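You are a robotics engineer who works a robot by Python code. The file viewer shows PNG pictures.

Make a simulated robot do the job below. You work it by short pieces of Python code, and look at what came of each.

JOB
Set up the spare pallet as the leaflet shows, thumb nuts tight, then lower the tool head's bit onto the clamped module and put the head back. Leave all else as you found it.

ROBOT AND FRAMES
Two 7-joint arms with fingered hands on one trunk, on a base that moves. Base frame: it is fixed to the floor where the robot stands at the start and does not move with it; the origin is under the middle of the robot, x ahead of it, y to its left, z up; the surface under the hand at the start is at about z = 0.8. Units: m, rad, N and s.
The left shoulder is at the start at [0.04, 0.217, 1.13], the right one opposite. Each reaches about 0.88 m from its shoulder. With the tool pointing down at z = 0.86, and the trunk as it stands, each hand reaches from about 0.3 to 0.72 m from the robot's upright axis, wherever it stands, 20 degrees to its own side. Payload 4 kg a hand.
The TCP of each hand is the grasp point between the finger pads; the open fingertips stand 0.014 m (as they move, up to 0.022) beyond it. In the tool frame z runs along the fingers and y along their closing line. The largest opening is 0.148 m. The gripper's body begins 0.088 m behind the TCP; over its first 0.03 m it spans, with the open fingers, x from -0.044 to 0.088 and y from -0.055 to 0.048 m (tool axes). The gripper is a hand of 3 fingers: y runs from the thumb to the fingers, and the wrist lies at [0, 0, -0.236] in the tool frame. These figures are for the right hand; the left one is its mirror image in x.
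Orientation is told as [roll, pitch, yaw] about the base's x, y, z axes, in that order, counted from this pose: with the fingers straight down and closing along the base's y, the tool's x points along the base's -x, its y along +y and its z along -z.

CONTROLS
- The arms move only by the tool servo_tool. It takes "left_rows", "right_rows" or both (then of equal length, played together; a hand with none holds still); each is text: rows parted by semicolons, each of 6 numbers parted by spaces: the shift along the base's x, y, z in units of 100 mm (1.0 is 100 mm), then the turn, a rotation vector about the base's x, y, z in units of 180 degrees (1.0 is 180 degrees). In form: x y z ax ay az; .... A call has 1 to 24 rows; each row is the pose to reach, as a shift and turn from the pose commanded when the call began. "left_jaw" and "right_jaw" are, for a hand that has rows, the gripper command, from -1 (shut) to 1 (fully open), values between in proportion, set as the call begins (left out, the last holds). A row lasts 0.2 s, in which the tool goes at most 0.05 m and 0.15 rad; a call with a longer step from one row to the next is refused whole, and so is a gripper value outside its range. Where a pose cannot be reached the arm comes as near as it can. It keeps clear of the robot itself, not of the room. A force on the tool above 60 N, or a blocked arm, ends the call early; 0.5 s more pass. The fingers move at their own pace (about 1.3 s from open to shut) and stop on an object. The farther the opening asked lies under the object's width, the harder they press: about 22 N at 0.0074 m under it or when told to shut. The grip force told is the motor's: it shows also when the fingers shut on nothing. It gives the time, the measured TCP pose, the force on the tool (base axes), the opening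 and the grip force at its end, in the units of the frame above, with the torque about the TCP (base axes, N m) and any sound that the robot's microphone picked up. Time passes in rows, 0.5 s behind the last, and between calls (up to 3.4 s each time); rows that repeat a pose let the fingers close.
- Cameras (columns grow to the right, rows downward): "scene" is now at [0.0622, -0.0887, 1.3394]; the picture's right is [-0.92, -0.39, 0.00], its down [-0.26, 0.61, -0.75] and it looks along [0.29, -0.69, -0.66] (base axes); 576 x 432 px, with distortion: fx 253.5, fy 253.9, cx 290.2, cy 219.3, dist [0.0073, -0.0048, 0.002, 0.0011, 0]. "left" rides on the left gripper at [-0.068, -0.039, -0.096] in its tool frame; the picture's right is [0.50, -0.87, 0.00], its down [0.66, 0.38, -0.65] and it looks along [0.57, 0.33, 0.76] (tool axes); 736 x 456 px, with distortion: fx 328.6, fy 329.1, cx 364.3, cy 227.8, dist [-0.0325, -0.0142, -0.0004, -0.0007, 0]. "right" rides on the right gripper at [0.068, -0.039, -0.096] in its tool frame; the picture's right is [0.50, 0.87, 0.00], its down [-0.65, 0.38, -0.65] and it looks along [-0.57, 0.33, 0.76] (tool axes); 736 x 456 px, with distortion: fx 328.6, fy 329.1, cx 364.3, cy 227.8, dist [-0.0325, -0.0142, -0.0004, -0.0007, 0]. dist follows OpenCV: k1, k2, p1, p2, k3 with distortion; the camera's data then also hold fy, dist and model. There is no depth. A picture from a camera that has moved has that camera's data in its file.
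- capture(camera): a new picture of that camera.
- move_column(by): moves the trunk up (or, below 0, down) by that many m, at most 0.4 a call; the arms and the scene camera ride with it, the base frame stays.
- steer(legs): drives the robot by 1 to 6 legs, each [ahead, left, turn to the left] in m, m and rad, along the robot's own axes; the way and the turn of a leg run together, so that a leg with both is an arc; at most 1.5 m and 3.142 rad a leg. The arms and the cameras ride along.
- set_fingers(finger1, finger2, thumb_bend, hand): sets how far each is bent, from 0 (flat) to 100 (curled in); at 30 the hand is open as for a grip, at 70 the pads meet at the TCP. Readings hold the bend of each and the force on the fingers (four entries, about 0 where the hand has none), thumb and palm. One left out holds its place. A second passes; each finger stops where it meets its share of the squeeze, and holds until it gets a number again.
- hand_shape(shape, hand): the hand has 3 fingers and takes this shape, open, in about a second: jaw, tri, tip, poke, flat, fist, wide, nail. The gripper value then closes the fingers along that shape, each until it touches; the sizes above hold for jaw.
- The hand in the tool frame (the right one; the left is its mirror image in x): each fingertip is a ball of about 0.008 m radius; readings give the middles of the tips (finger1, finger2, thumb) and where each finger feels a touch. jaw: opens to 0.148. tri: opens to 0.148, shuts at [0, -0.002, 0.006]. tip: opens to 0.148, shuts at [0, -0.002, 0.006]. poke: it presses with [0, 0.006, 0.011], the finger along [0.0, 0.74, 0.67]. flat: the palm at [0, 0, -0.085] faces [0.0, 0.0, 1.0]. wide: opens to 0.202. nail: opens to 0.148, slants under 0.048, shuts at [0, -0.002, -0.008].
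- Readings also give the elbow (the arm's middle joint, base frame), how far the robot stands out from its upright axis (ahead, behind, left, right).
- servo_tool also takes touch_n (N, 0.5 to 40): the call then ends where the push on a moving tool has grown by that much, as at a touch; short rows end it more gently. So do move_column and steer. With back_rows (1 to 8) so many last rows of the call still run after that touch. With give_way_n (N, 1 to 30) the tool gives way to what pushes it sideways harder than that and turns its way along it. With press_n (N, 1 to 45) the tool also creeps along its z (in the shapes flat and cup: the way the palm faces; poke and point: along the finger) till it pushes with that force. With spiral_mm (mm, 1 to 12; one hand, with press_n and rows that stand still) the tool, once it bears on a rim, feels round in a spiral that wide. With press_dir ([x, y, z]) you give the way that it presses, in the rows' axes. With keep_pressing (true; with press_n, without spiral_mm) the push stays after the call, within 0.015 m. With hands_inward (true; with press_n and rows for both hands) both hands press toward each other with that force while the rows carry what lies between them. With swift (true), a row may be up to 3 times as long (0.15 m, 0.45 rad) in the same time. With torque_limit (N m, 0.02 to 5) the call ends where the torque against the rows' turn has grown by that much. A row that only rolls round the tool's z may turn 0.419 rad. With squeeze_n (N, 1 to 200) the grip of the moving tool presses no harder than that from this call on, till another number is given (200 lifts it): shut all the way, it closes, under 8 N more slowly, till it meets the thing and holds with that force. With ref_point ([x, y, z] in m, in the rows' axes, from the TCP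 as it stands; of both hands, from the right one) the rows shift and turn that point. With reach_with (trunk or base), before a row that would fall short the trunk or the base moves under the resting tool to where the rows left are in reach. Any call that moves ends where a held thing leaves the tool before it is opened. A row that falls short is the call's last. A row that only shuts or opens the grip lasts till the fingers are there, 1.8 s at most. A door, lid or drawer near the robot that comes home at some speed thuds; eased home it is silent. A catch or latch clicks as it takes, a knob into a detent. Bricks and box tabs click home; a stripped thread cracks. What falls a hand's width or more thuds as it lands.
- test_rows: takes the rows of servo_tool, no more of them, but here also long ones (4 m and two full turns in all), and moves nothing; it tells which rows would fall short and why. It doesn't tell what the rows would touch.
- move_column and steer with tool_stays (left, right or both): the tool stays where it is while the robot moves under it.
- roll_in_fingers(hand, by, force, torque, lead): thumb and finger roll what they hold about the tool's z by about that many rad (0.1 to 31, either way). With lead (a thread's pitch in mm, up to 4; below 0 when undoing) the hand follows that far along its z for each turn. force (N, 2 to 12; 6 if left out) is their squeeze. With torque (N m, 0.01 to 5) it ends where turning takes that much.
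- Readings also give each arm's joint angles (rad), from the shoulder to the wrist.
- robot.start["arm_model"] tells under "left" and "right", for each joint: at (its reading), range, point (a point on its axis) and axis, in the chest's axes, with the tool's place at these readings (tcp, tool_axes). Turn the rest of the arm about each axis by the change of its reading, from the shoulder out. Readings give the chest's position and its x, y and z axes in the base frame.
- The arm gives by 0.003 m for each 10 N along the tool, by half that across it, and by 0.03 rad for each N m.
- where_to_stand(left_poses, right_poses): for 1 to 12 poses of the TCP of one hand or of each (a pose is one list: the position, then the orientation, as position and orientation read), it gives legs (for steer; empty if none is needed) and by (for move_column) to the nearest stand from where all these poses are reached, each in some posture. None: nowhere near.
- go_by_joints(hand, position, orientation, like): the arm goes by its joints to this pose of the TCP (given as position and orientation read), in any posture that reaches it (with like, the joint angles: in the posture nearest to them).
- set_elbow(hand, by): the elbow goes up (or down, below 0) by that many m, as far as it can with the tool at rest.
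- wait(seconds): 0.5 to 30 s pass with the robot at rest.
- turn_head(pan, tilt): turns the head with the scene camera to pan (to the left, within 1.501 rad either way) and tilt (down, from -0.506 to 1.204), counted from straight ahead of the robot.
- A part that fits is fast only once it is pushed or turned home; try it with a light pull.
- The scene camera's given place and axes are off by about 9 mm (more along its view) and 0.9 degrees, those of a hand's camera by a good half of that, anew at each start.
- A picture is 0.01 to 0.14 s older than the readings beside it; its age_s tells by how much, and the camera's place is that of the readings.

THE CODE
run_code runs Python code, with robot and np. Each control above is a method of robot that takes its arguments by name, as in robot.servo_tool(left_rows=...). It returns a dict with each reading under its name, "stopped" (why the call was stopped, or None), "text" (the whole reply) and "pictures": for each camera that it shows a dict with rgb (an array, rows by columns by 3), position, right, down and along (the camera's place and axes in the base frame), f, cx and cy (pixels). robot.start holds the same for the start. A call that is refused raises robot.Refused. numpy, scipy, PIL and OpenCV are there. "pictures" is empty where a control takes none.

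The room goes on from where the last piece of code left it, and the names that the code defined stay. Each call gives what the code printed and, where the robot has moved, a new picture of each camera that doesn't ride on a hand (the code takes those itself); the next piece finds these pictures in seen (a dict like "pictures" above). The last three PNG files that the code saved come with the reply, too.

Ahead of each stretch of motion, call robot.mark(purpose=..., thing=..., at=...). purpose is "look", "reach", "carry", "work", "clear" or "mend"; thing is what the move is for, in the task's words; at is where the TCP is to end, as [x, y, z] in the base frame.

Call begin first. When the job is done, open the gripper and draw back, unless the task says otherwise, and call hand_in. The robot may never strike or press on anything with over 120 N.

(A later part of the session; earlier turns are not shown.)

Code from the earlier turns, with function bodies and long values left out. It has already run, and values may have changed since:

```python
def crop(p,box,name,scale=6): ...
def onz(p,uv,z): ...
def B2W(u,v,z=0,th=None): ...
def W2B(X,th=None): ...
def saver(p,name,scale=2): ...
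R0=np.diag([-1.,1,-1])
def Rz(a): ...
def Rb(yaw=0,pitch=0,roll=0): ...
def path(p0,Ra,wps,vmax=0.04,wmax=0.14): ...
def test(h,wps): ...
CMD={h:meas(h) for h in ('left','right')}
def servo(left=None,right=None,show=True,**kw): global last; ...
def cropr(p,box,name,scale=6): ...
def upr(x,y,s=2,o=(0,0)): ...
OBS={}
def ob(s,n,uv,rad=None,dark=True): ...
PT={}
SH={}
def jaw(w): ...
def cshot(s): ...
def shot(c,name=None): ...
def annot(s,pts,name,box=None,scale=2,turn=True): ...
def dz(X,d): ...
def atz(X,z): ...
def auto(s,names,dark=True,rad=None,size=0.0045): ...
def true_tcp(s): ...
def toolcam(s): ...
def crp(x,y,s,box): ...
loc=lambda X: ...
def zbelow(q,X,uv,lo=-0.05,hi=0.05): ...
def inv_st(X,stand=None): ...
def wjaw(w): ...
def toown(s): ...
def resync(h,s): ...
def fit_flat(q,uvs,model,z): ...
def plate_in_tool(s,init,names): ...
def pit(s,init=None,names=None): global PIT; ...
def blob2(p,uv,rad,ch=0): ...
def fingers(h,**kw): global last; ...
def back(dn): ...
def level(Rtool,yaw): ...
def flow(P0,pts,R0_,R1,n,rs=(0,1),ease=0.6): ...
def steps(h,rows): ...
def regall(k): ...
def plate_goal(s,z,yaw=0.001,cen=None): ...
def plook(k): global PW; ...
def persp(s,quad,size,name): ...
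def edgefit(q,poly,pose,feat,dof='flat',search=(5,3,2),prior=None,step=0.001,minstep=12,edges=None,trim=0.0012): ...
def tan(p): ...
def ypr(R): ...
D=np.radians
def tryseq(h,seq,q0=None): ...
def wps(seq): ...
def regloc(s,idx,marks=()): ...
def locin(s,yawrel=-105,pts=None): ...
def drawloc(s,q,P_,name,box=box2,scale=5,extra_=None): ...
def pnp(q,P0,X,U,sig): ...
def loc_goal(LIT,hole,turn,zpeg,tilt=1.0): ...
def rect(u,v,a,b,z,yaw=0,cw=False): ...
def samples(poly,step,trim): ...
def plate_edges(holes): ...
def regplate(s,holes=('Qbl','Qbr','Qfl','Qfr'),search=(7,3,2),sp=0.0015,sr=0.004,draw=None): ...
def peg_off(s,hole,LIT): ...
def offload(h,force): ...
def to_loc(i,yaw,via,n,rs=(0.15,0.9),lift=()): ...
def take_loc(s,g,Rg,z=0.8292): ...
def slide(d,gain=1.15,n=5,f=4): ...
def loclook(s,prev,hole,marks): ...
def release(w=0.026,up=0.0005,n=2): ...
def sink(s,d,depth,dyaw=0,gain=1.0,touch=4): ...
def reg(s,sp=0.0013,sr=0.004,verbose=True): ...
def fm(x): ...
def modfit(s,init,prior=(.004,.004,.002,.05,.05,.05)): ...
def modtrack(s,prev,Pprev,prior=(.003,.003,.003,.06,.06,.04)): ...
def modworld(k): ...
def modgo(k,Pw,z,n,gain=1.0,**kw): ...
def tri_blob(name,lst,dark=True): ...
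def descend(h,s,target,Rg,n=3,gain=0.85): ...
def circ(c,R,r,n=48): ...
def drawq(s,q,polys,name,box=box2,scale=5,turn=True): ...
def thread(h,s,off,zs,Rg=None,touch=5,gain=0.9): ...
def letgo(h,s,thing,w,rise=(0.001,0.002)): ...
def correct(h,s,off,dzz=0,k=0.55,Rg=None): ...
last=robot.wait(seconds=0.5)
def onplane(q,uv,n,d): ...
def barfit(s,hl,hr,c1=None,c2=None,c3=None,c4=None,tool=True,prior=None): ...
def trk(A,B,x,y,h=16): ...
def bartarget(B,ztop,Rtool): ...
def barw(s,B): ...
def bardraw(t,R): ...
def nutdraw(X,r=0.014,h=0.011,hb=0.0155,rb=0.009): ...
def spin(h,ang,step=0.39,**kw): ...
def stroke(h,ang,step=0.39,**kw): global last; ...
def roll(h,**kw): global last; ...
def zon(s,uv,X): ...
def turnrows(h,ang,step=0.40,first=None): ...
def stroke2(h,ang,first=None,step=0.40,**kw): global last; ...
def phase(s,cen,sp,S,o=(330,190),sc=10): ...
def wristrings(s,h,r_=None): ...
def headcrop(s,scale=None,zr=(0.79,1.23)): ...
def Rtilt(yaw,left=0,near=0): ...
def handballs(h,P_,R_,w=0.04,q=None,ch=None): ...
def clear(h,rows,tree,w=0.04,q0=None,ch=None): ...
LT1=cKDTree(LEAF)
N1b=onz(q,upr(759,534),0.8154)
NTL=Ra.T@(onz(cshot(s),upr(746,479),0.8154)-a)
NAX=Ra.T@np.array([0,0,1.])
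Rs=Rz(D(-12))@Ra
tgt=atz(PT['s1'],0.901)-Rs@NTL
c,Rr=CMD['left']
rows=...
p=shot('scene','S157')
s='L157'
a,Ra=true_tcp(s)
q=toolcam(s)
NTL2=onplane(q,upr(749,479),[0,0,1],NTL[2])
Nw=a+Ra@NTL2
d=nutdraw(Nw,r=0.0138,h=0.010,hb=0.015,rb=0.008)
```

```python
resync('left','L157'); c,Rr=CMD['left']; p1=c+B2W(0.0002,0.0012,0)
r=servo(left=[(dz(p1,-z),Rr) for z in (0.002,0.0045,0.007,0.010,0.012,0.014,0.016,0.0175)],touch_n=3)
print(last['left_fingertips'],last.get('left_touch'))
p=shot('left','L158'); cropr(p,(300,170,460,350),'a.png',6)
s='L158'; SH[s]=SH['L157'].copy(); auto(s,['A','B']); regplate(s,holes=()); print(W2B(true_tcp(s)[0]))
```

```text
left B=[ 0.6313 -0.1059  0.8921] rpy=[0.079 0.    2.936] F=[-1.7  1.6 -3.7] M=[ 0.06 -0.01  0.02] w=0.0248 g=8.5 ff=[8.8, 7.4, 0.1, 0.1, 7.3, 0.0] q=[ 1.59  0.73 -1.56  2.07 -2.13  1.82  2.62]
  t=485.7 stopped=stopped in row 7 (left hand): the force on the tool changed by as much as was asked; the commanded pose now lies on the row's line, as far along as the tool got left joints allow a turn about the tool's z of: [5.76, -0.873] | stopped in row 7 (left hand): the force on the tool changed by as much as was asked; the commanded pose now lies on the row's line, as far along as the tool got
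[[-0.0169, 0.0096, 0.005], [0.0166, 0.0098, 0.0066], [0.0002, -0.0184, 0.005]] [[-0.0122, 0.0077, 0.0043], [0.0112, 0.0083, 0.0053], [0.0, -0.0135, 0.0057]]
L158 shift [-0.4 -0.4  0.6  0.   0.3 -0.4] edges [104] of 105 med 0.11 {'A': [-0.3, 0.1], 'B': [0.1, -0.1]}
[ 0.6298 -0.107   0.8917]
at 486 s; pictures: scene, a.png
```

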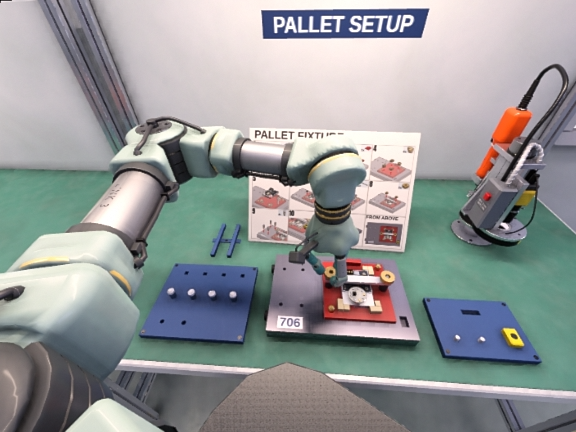

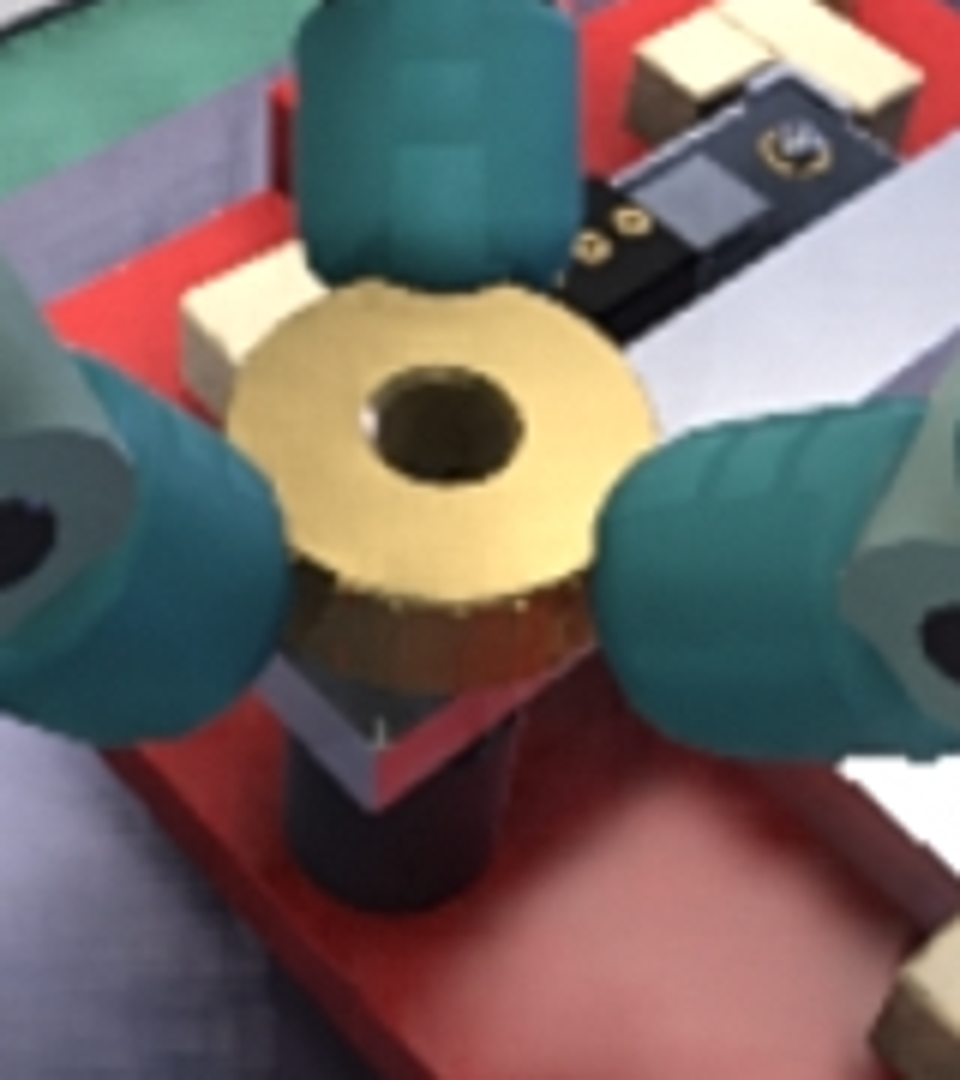

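```python
resync('left','L158'); c,Rr=CMD['left']
RU=Rb(D(184)); tgt=atz(PT['s1'],0.8895)
robot.mark(purpose='work',thing='thumb nut',at=list(map(float,dz(tgt,-0.004))))
rows=[(c,Rr)]+path(c,Rr,[(tgt,RU)],wmax=0.12)
r=servo(left=rows,left_jaw=jaw(0.036))
s='L159'; p=shot('left',s); SH[s]=SH['L158'].copy(); auto(s,['A','B']); regplate(s,holes=()); print(W2B(true_tcp(s)[0]),ypr(true_tcp(s)[1]@R0)); saver(p,'a.png',2)
```

```text
left B=[ 0.6302 -0.1089  0.8917] rpy=[-0.001 -0.002 -3.073] F=[-0.3 -0.3 -0.2] M=[-0.02 -0.01 -0.02] w=0.0351 g=0.0 ff=[0.0, 0.1, 0.0, 0.0, 0.0, 0.1] q=[ 1.59  0.67 -1.56  2.04 -2.17  1.93  2.87]
  t=487.9 stopped=None left joints allow a turn about the tool's z of: [5.934, -0.698]
L159 shift [ 0.4 -0.2  0.3  0.8 -0.2  0.4] edges [107] of 108 med 0.19 {'A': [-0.6, 0.3], 'B': [0.9, -5.7]}
[ 0.6293 -0.1082  0.8912] [-0.0027 -0.0026 -3.0727]
at 488 s; pictures: scene, a.png
```

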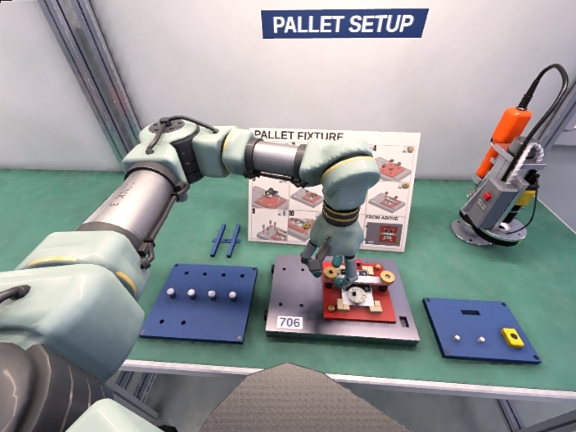

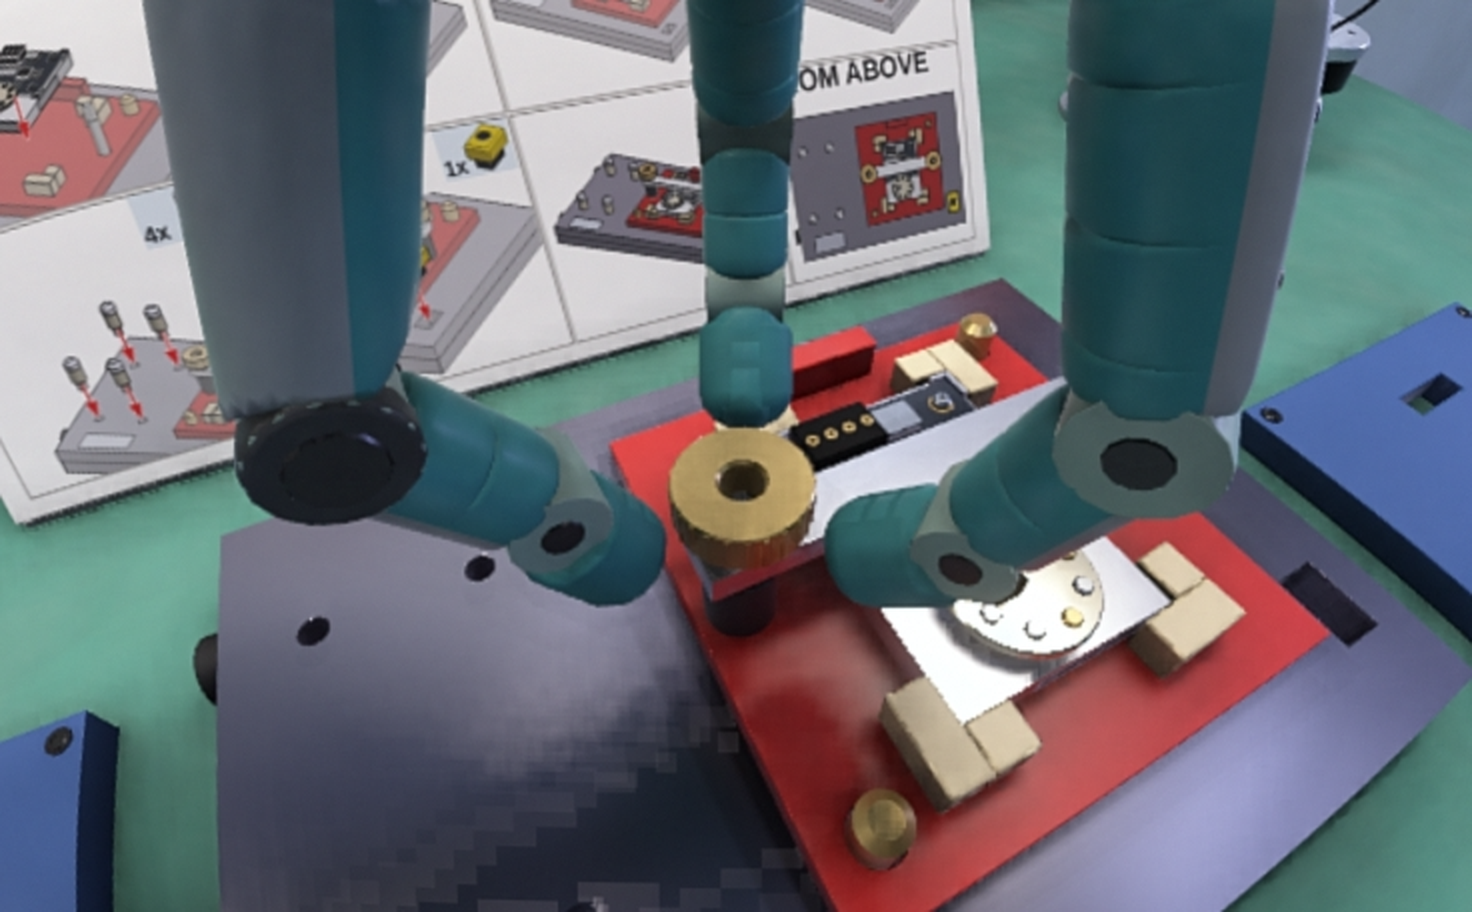

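```python
r=stroke2('left',5.5,first=B2W(-0.0005,0.0009,-0.0018),left_jaw=-1,squeeze_n=10,torque_limit=0.15)
s='L160'; p=shot('left',s); regplate(s,holes=()); print(W2B(true_tcp(s)[0])); saver(p,'a.png',2); print(last['left_fingertips'],last.get('left_touch'),W2B(np.array(last['left_elbow'])))
```

```text
left B=[ 0.6297 -0.1072  0.8871] rpy=[ 0.003  0.004 -2.295] F=[1.3 1.3 0. ] M=[-0.03 -0.    0.04] w=0.0236 g=10.0 ff=[9.0, 7.8, 0.1, 0.0, 9.5, 0.1] q=[ 1.98  0.59 -2.11  2.05 -1.78  1.37 -2.43]
  t=491.4 stopped=None left joints allow a turn about the tool's z of: [0.524, -6.109]
L160 shift [-0.2 -0.6  1.  -0.2  0.9  0.8] edges [61] of 61 med 0.19 
[ 0.6291 -0.1074  0.8877]
[[-0.0168, 0.0102, 0.0061], [0.016, 0.0106, 0.0059], [-0.0006, -0.0187, 0.0062]] [[-0.012, 0.0073, 0.0065], [0.011, 0.0078, 0.006], [0.0002, -0.014, 0.0059]] [0.6592 0.1522 1.2332]
at 491 s; pictures: scene, a.png
```

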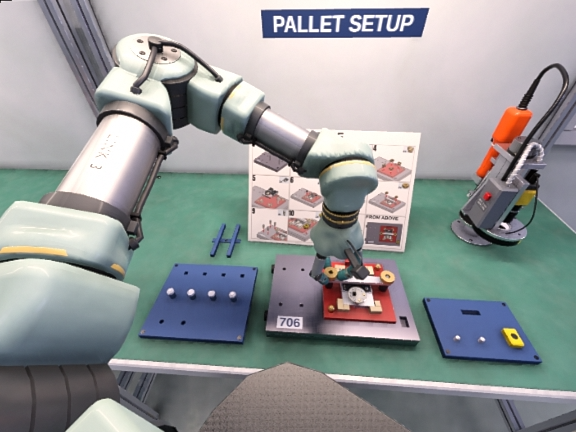

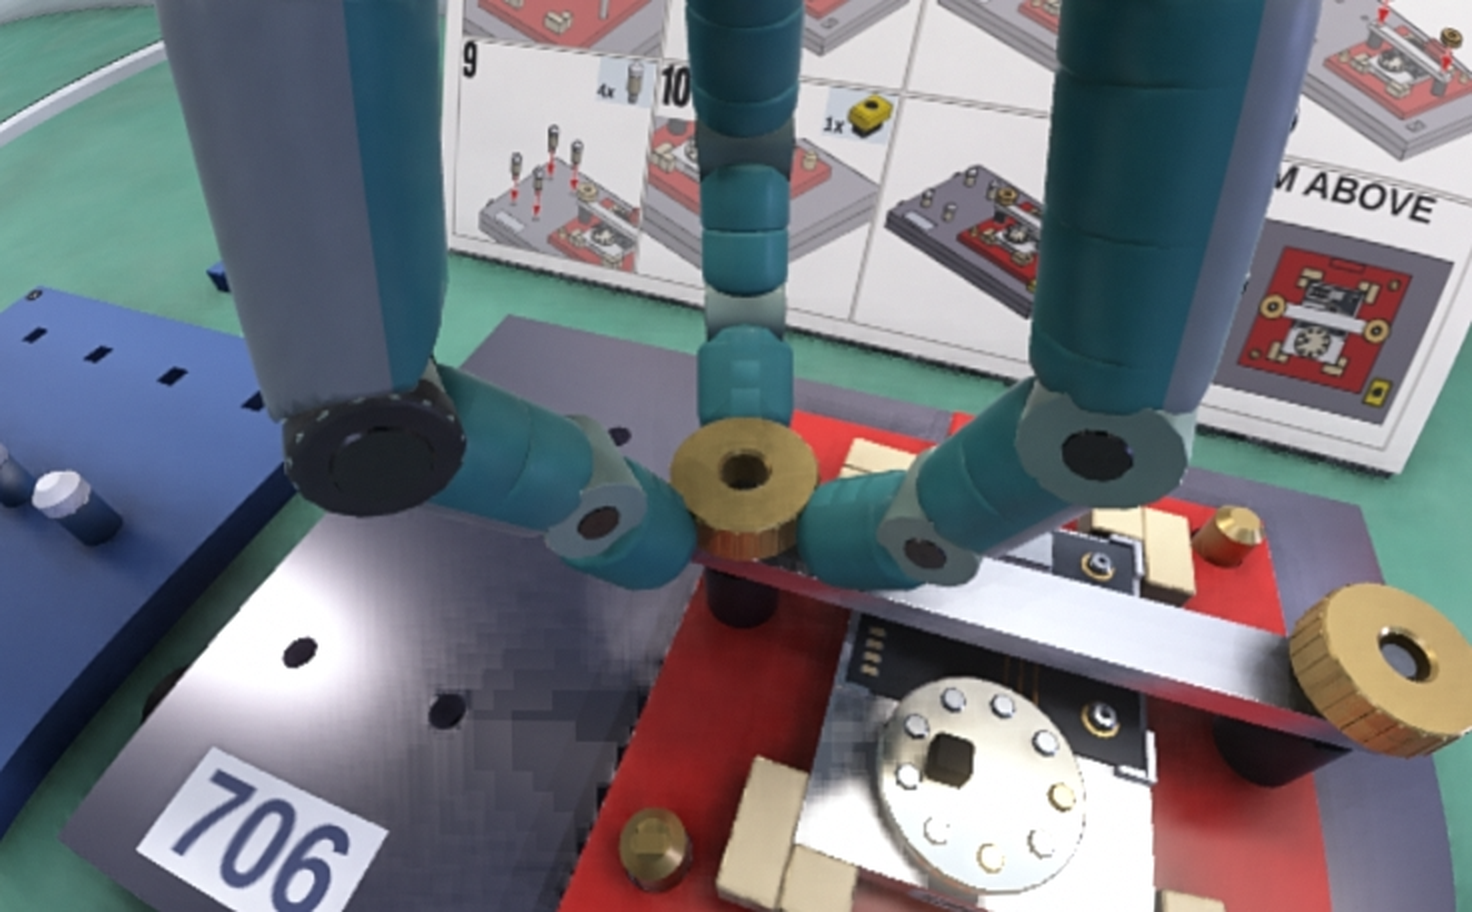

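```python
print(zon('L159',upr(743,479),PT['s1']),zon('L160',upr(745,467),PT['s1']))
r=stroke2('left',-5.5,left_jaw=jaw(0.036))
r=stroke2('left',5.5,left_jaw=-1,squeeze_n=10,torque_limit=0.15)
s='L161'; p=shot('left',s); regplate(s,holes=()); print(W2B(true_tcp(s)[0])); cropr(p,(320,190,430,300),'a.png',8)
```

```text
(np.float64(0.888534637344027), np.float64(0.00037286042036827565)) (np.float64(0.8877156109402513), np.float64(0.00047155469771493233))
left B=[ 0.6278 -0.1066  0.8886] rpy=[-0.004  0.002 -3.073] F=[ 0.2 -0.1  0. ] M=[ 0.01 -0.01  0.  ] w=0.0350 g=0.1 ff=[0.0, 0.1, 0.0, 0.0, 0.0, 0.1] q=[ 1.57  0.67 -1.55  2.05 -2.2   1.94  2.87]
  t=495.6 stopped=None left joints allow a turn about the tool's z of: [5.934, -0.524]
left B=[ 0.6281 -0.1079  0.8874] rpy=[ 0.     0.005 -2.297] F=[-1.  -1.7  0. ] M=[-0.    0.03  0.02] w=0.0215 g=10.1 ff=[8.8, 9.3, 0.1, 0.0, 10.2, 0.0] q=[ 1.98  0.58 -2.11  2.05 -1.78  1.37 -2.43]
  t=499.8 stopped=None left joints allow a turn about the tool's z of: [0.524, -6.109]
L161 shift [-0.1  0.6  1.2  0.1  0.   0.5] edges [62] of 62 med 0.17 
[ 0.6277 -0.1073  0.8881]
at 500 s; pictures: scene, a.png
```

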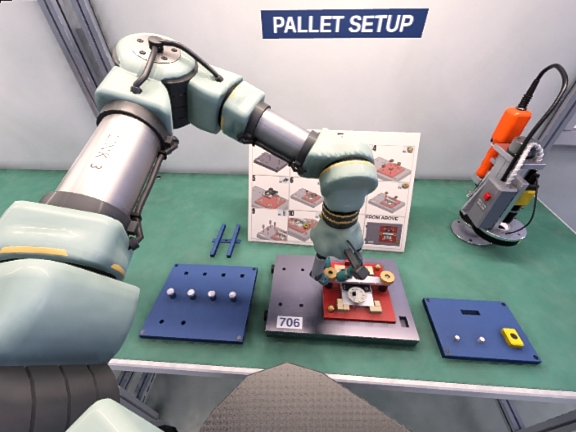

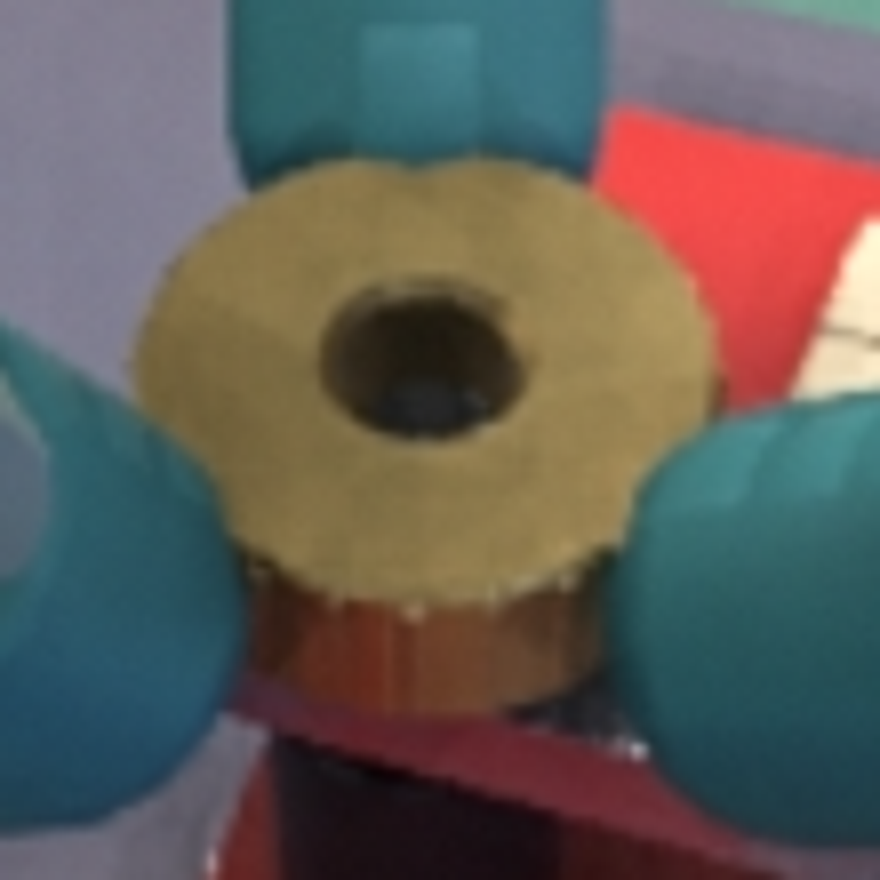

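```python
print(zon('L161',crp(425,358,8,(320,190)),PT['s1']))
for k,f in enumerate([B2W(0.0008,0,-0.0012),B2W(0,0,-0.0009),B2W(0,0,-0.0004),B2W(0,0,0)]):
    r=stroke2('left',-5.5,first=f,left_jaw=jaw(0.036))
    r=stroke2('left',5.5,left_jaw=-1,squeeze_n=10,torque_limit=0.15)
    if r['stopped']: break
s='L162'; p=shot('left',s); regplate(s,holes=()); print(W2B(true_tcp(s)[0])); saver(p,'a.png',2); cropr(p,(320,190,430,300),'b.png',10); print(last['left_fingertips'],last.get('left_touch'))
```

```text
(np.float64(0.885944856557895), np.float64(0.00017716952324093232))
left B=[ 0.6286 -0.1078  0.8878] rpy=[-0.002  0.008 -3.075] F=[-0.1 -0.3 -0.1] M=[0.01 0.   0.  ] w=0.0363 g=0.0 ff=[0.0, 0.2, 0.0, 0.0, 0.0, 0.0] q=[ 1.58  0.67 -1.56  2.05 -2.2   1.94  2.88]
  t=503.3 stopped=None left joints allow a turn about the tool's z of: [5.934, -0.524]
left B=[ 0.6294 -0.108   0.8863] rpy=[ 0.006  0.004 -2.291] F=[ 0.8 -1.2 -0.8] M=[0.02 0.01 0.  ] w=0.0230 g=7.3 ff=[6.1, 7.6, 0.0, 0.1, 6.3, 0.0] q=[ 1.98  0.59 -2.11  2.05 -1.79  1.36 -2.42]
  t=508.0 stopped=None left joints allow a turn about the tool's z of: [0.524, -6.109]
left B=[ 0.6297 -0.106   0.8875] rpy=[-0.004  0.008 -3.073] F=[-0.6  0.9 -0.3] M=[-0.04  0.02 -0.03] w=0.0355 g=0.0 ff=[0.0, 0.0, 0.0, 0.1, 0.0, 0.0] q=[ 1.57  0.67 -1.56  2.05 -2.2   1.93  2.88]
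  t=512.2 stopped=None left joints allow a turn about the tool's z of: [5.934, -0.524]
left B=[ 0.6293 -0.1068  0.8858] rpy=[ 0.007  0.006 -2.292] F=[-1.  -0.8 -0.3] M=[0.03 0.   0.02] w=0.0243 g=9.9 ff=[8.1, 8.1, 0.0, 0.0, 8.8, 0.0] q=[ 2.    0.58 -2.13  2.05 -1.77  1.34 -2.42]
  t=516.5 stopped=None left joints allow a turn about the tool's z of: [0.524, -6.109]
left B=[ 0.6307 -0.1074  0.887 ] rpy=[-0.005  0.01  -3.076] F=[-0.8 -0.7 -0.1] M=[0.02 0.03 0.01] w=0.0347 g=0.0 ff=[0.0, 0.0, 0.1, 0.0, 0.0, 0.1] q=[ 1.6   0.67 -1.58  2.04 -2.18  1.92  2.88]
  t=520.9 stopped=None left joints allow a turn about the tool's z of: [6.109, -0.524]
left B=[ 0.63   -0.1066  0.8859] rpy=[ 0.013  0.009 -2.206] F=[ 2.4 -0.4  0.1] M=[0.   0.02 0.19] w=0.0245 g=10.3 ff=[12.3, 7.3, 0.0, 0.1, 9.4, 0.0] q=[ 1.99  0.59 -2.12  2.05 -1.79  1.36 -2.33]
  t=525.4 stopped=stopped in row 15 (left hand): the torque grew by the amount asked; the commanded pose is now the measured one left joints allow a turn about the tool's z of: [0.698, -5.934] | stopped in row 15 (left hand): the torque grew by the amount asked; the commanded pose is now the measured one
L162 shift [-0.8  0.8 -0.2  0.6  0.6  0.2] edges [63] of 64 med 0.16 
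[ 0.6303 -0.1055  0.8865]
[[-0.0154, 0.0127, 0.006], [0.0152, 0.0094, 0.0045], [0.0002, -0.019, 0.0048]] [[-0.0123, 0.0097, 0.0056], [0.01, 0.0057, 0.0051], [0.0009, -0.014, 0.0052]]
at 525 s; pictures: scene, a.png, b.png
```

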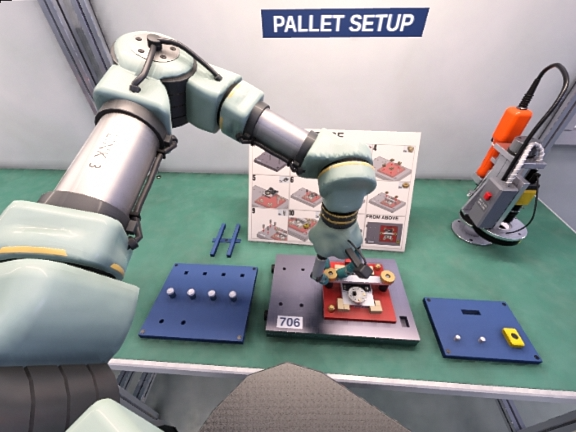

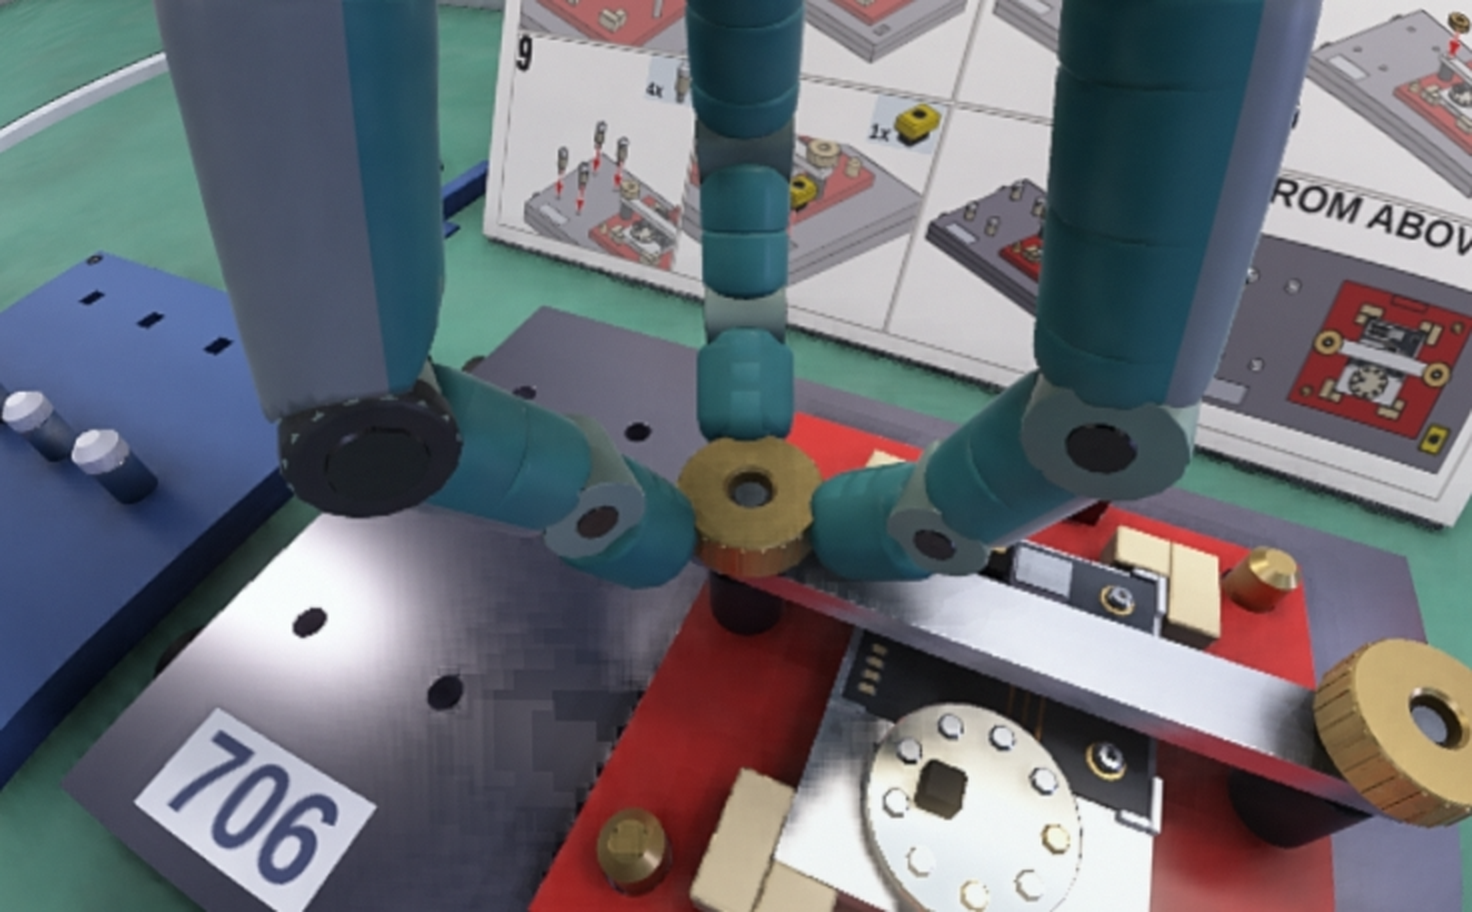

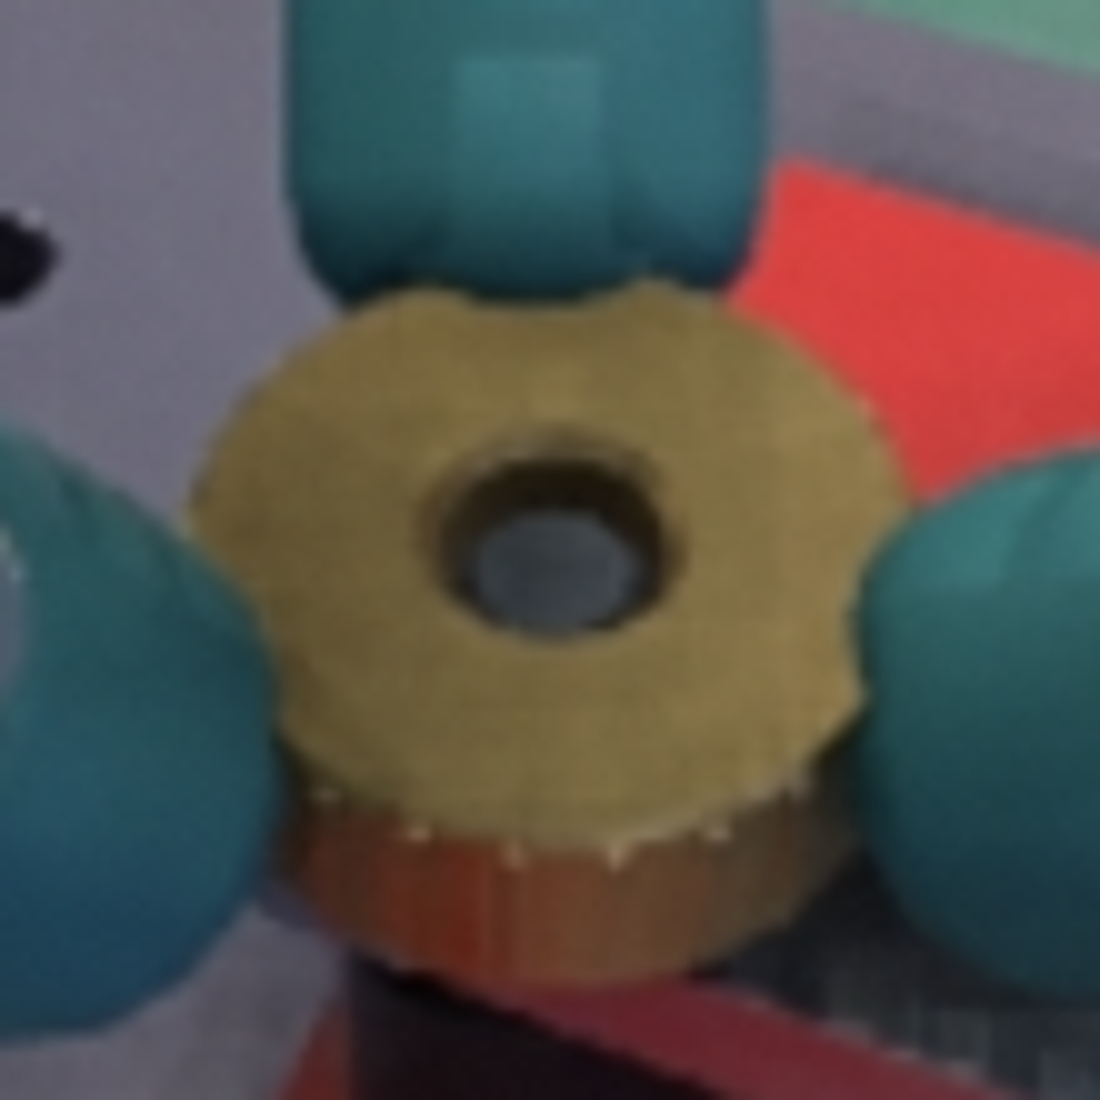

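```python
phase('L162',(551,535),[(323,797),(418,835),(515,852),(617,857),(715,835),(797,790)],'s1',o=(320,190))
a,Ra=true_tcp('L162'); off=atz(PT['s1'],0.8850)-a; print(W2B(off))
r=stroke2('left',-1.6,first=off*0.9,left_jaw=jaw(0.036))
r=stroke2('left',0.5,step=0.1,left_jaw=-1,squeeze_n=22,torque_limit=0.6)
s='L163'; p=shot('left',s); regplate(s,holes=()); print(W2B(true_tcp(s)[0])); saver(p,'a.png',2); cropr(p,(320,190,430,300),'b.png',10); print(last['left_fingertips'],last.get('left_touch'))
```

```text
L162 (np.float64(0.8829304223804396), np.float64(0.00021674380842648145)) [np.float64(167.7), np.float64(183.2), np.float64(197.7), np.float64(212.5), np.float64(227.2), np.float64(241.8)] [2.7 3.2 2.7 2.5 2.2 1.8] [ 0.6303 -0.1055  0.8865]
[-0.0017 -0.0016 -0.0015]
left B=[ 0.6295 -0.1065  0.8859] rpy=[ 0.009 -0.017 -0.607] F=[ 0.7 -0.3  0.1] M=[-0.01 -0.   -0.01] w=0.0357 g=0.1 ff=[0.0, 0.0, 0.0, 0.0, 0.1, 0.1] q=[ 1.89  0.62 -1.98  2.06 -1.9   1.5  -0.75]
  t=526.9 stopped=None left joints allow a turn about the tool's z of: [2.269, -4.363]
left B=[ 0.6299 -0.1059  0.8842] rpy=[ 0.01  -0.007 -1.104] F=[-1.2  0.9  0.1] M=[-0.03 -0.03  0.25] w=0.0247 g=21.8 ff=[21.0, 20.7, 0.1, 0.0, 19.5, 0.0] q=[ 1.92  0.61 -2.04  2.06 -1.85  1.43 -1.24]
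  t=529.2 stopped=None left joints allow a turn about the tool's z of: [1.745, -4.887]
L163 shift [-0.5 -0.6  0.4 -0.   1.1 -1. ] edges [48] of 49 med 0.16 
[ 0.6284 -0.1065  0.8843]
[[-0.0129, 0.0139, 0.0051], [0.0178, 0.0037, 0.005], [-0.0002, -0.0172, 0.0049]] [[-0.0097, 0.0108, 0.0047], [0.0131, 0.0024, 0.0056], [-0.0005, -0.0142, 0.0048]]
at 529 s; pictures: scene, a.png, b.png
```

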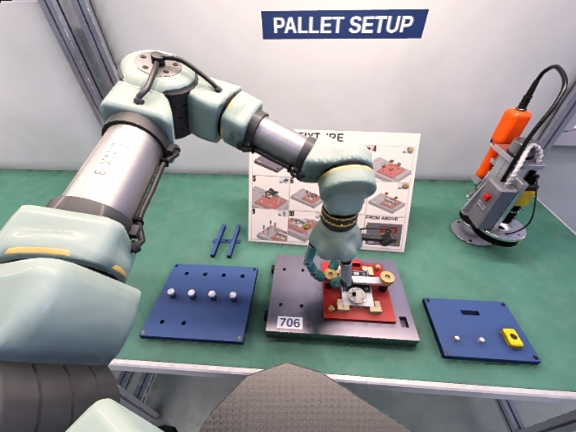

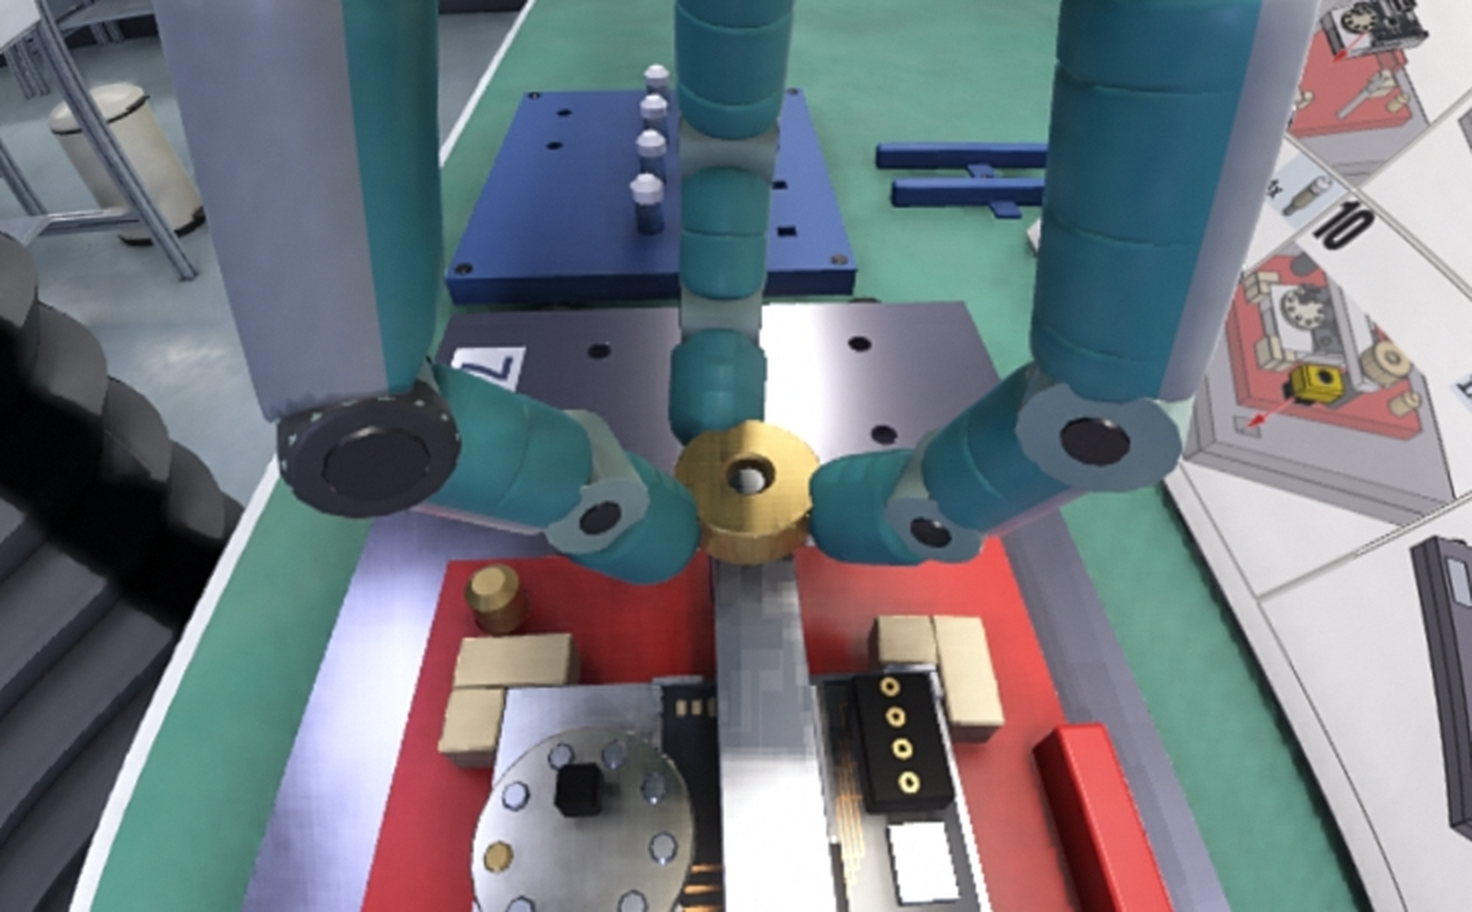

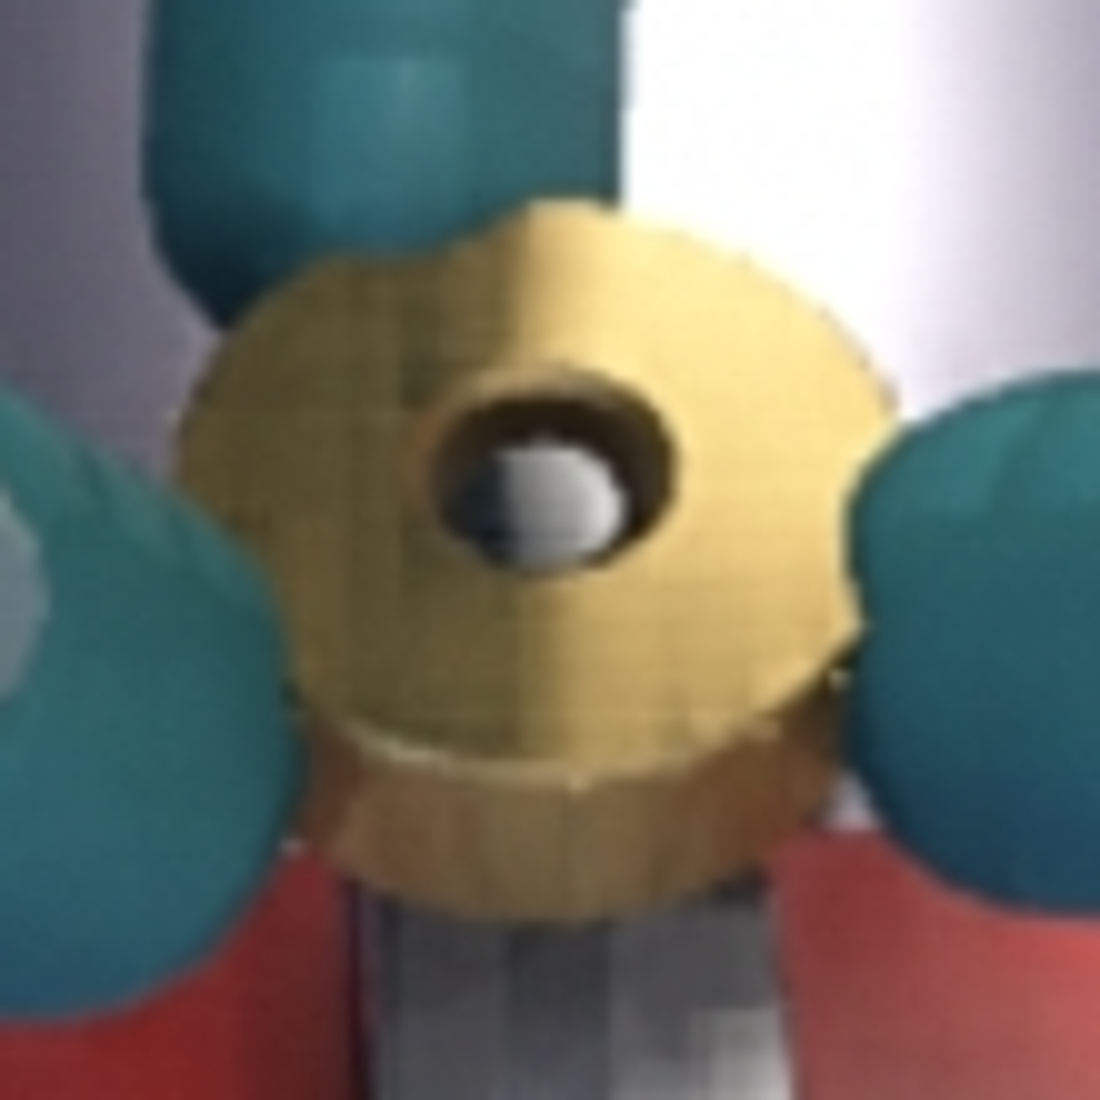

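```python
phase('L163',(545,465),[(376,745),(470,775),(575,782),(675,765),(765,728),(838,675)],'s1',o=(320,190))
r=stroke2('left',0.39,step=0.13,torque_limit=0.4)
s='L164'; p=shot('left',s); regplate(s,holes=()); print(W2B(true_tcp(s)[0])); cropr(p,(320,190,430,300),'b.png',10); print(last['left_fingertips'],last.get('left_touch'))
```

```text
L163 (np.float64(0.8829166800936736), np.float64(0.0005512007053164786)) [np.float64(240.4), np.float64(255.4), np.float64(270.8), np.float64(285.9), np.float64(301.1), np.float64(316.1)] [0.4 0.4 0.8 0.9 1.1 1.1] [ 0.6284 -0.1065  0.8843]
left B=[ 0.6306 -0.1052  0.8846] rpy=[ 0.014 -0.005 -1.485] F=[ 1.8  2.9 -0.1] M=[ 0.01 -0.03  0.36] w=0.0246 g=22.5 ff=[23.4, 18.8, 0.1, 0.1, 21.3, 0.1] q=[ 1.95  0.6  -2.07  2.06 -1.84  1.4  -1.61]
  t=530.6 stopped=None left joints allow a turn about the tool's z of: [1.396, -5.236]
L164 shift [-0.7 -0.4  0.6 -0.3 -0.1  1.3] edges [48] of 48 med 0.14 
[ 0.6294 -0.1055  0.8848]
[[-0.0152, 0.0125, 0.0061], [0.0148, 0.0082, 0.005], [-0.0003, -0.0192, 0.0047]] [[-0.012, 0.0086, 0.0061], [0.0098, 0.0069, 0.0048], [-0.0003, -0.014, 0.0047]]
at 531 s; pictures: scene, b.png
```

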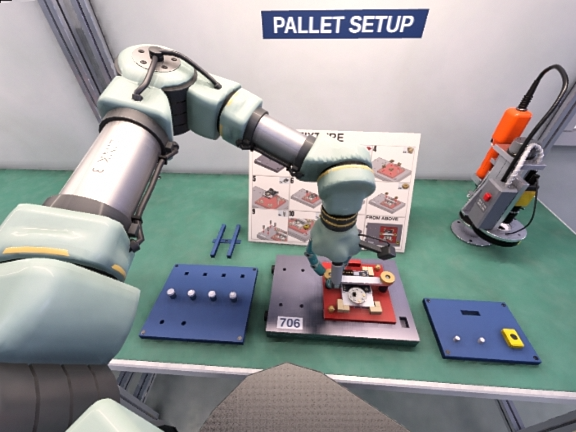

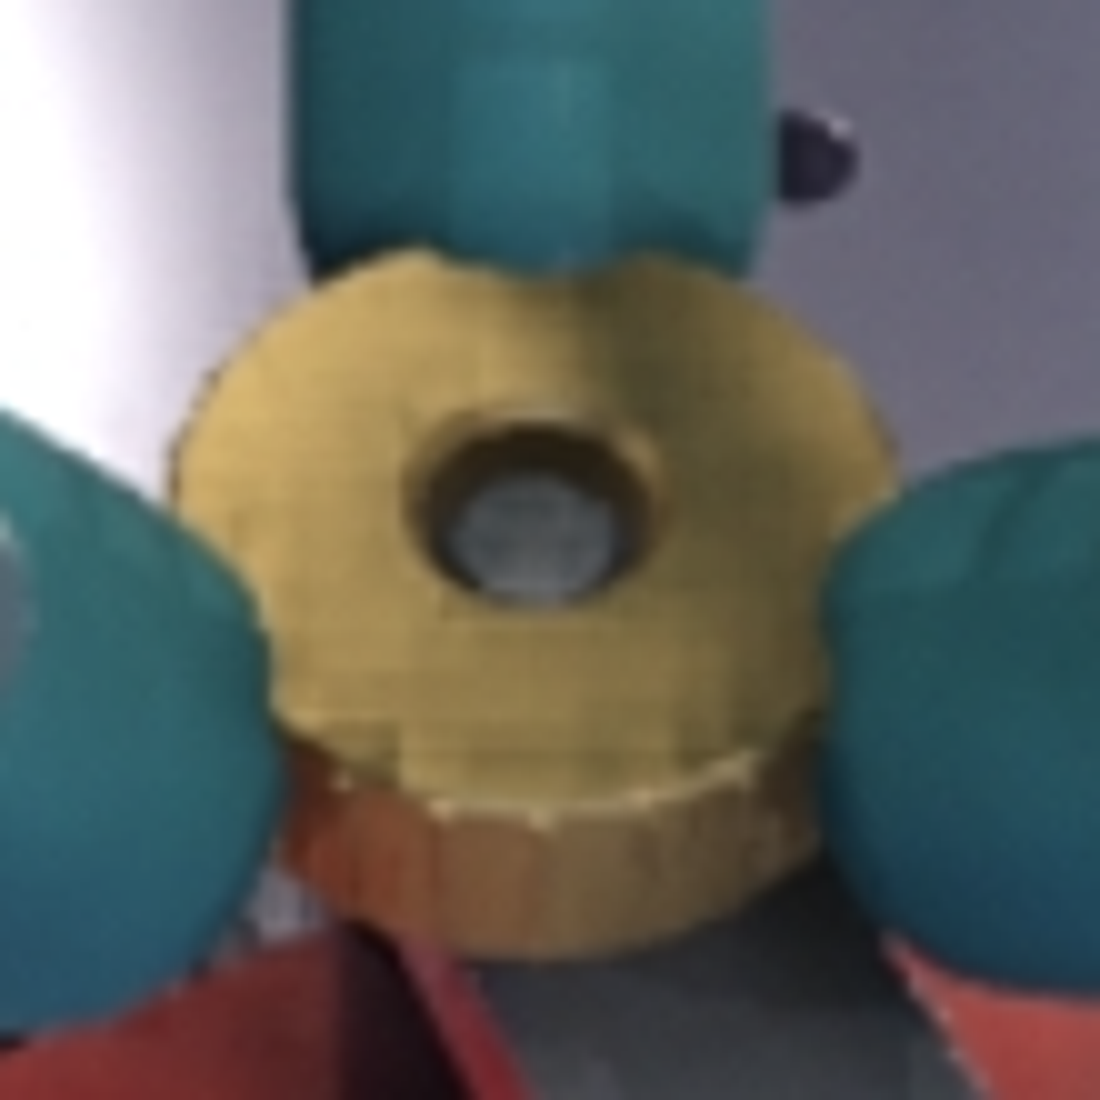

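```python
phase('L164',(533,503),[(342,780),(440,808),(543,818),(645,800),(740,770)],'s1',o=(320,190))
```

```text
L164 (np.float64(0.8826429325092668), np.float64(0.00036183372315322886)) [np.float64(215.4), np.float64(230.7), np.float64(246.2), np.float64(261.9), np.float64(277.5)] [5.4 5.7 6.2 6.9 7.5] [ 0.6294 -0.1055  0.8848]
at 531 s; pictures: none, as the robot has not moved
```

```python
r=stroke2('left',0.35,step=0.12,first=B2W(0,0,0),torque_limit=0.25)
s='L165'; p=shot('left',s); regplate(s,holes=()); print(W2B(true_tcp(s)[0])); cropr(p,(320,190,430,300),'b.png',10); print(last['left_fingertips'],last.get('left_touch'))
```

```text
left B=[ 0.631  -0.1056  0.8845] rpy=[ 0.018 -0.004 -1.836] F=[2.9 1.1 0.2] M=[-0.01 -0.01  0.45] w=0.0246 g=21.5 ff=[24.8, 19.8, 0.0, 0.0, 22.1, 0.1] q=[ 1.96  0.6  -2.09  2.06 -1.82  1.38 -1.95]
  t=532.0 stopped=None left joints allow a turn about the tool's z of: [1.047, -5.585]
L165 shift [-0.5 -0.8  0.3 -1.1  0.4  0.5] edges [64] of 64 med 0.12 
[ 0.63   -0.1059  0.8848]
[[-0.0167, 0.0102, 0.0063], [0.0148, 0.0082, 0.005], [-0.0003, -0.0192, 0.0047]] [[-0.0134, 0.0069, 0.0056], [0.0099, 0.007, 0.0048], [0.0004, -0.0135, 0.0056]]
at 532 s; pictures: scene, b.png
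```

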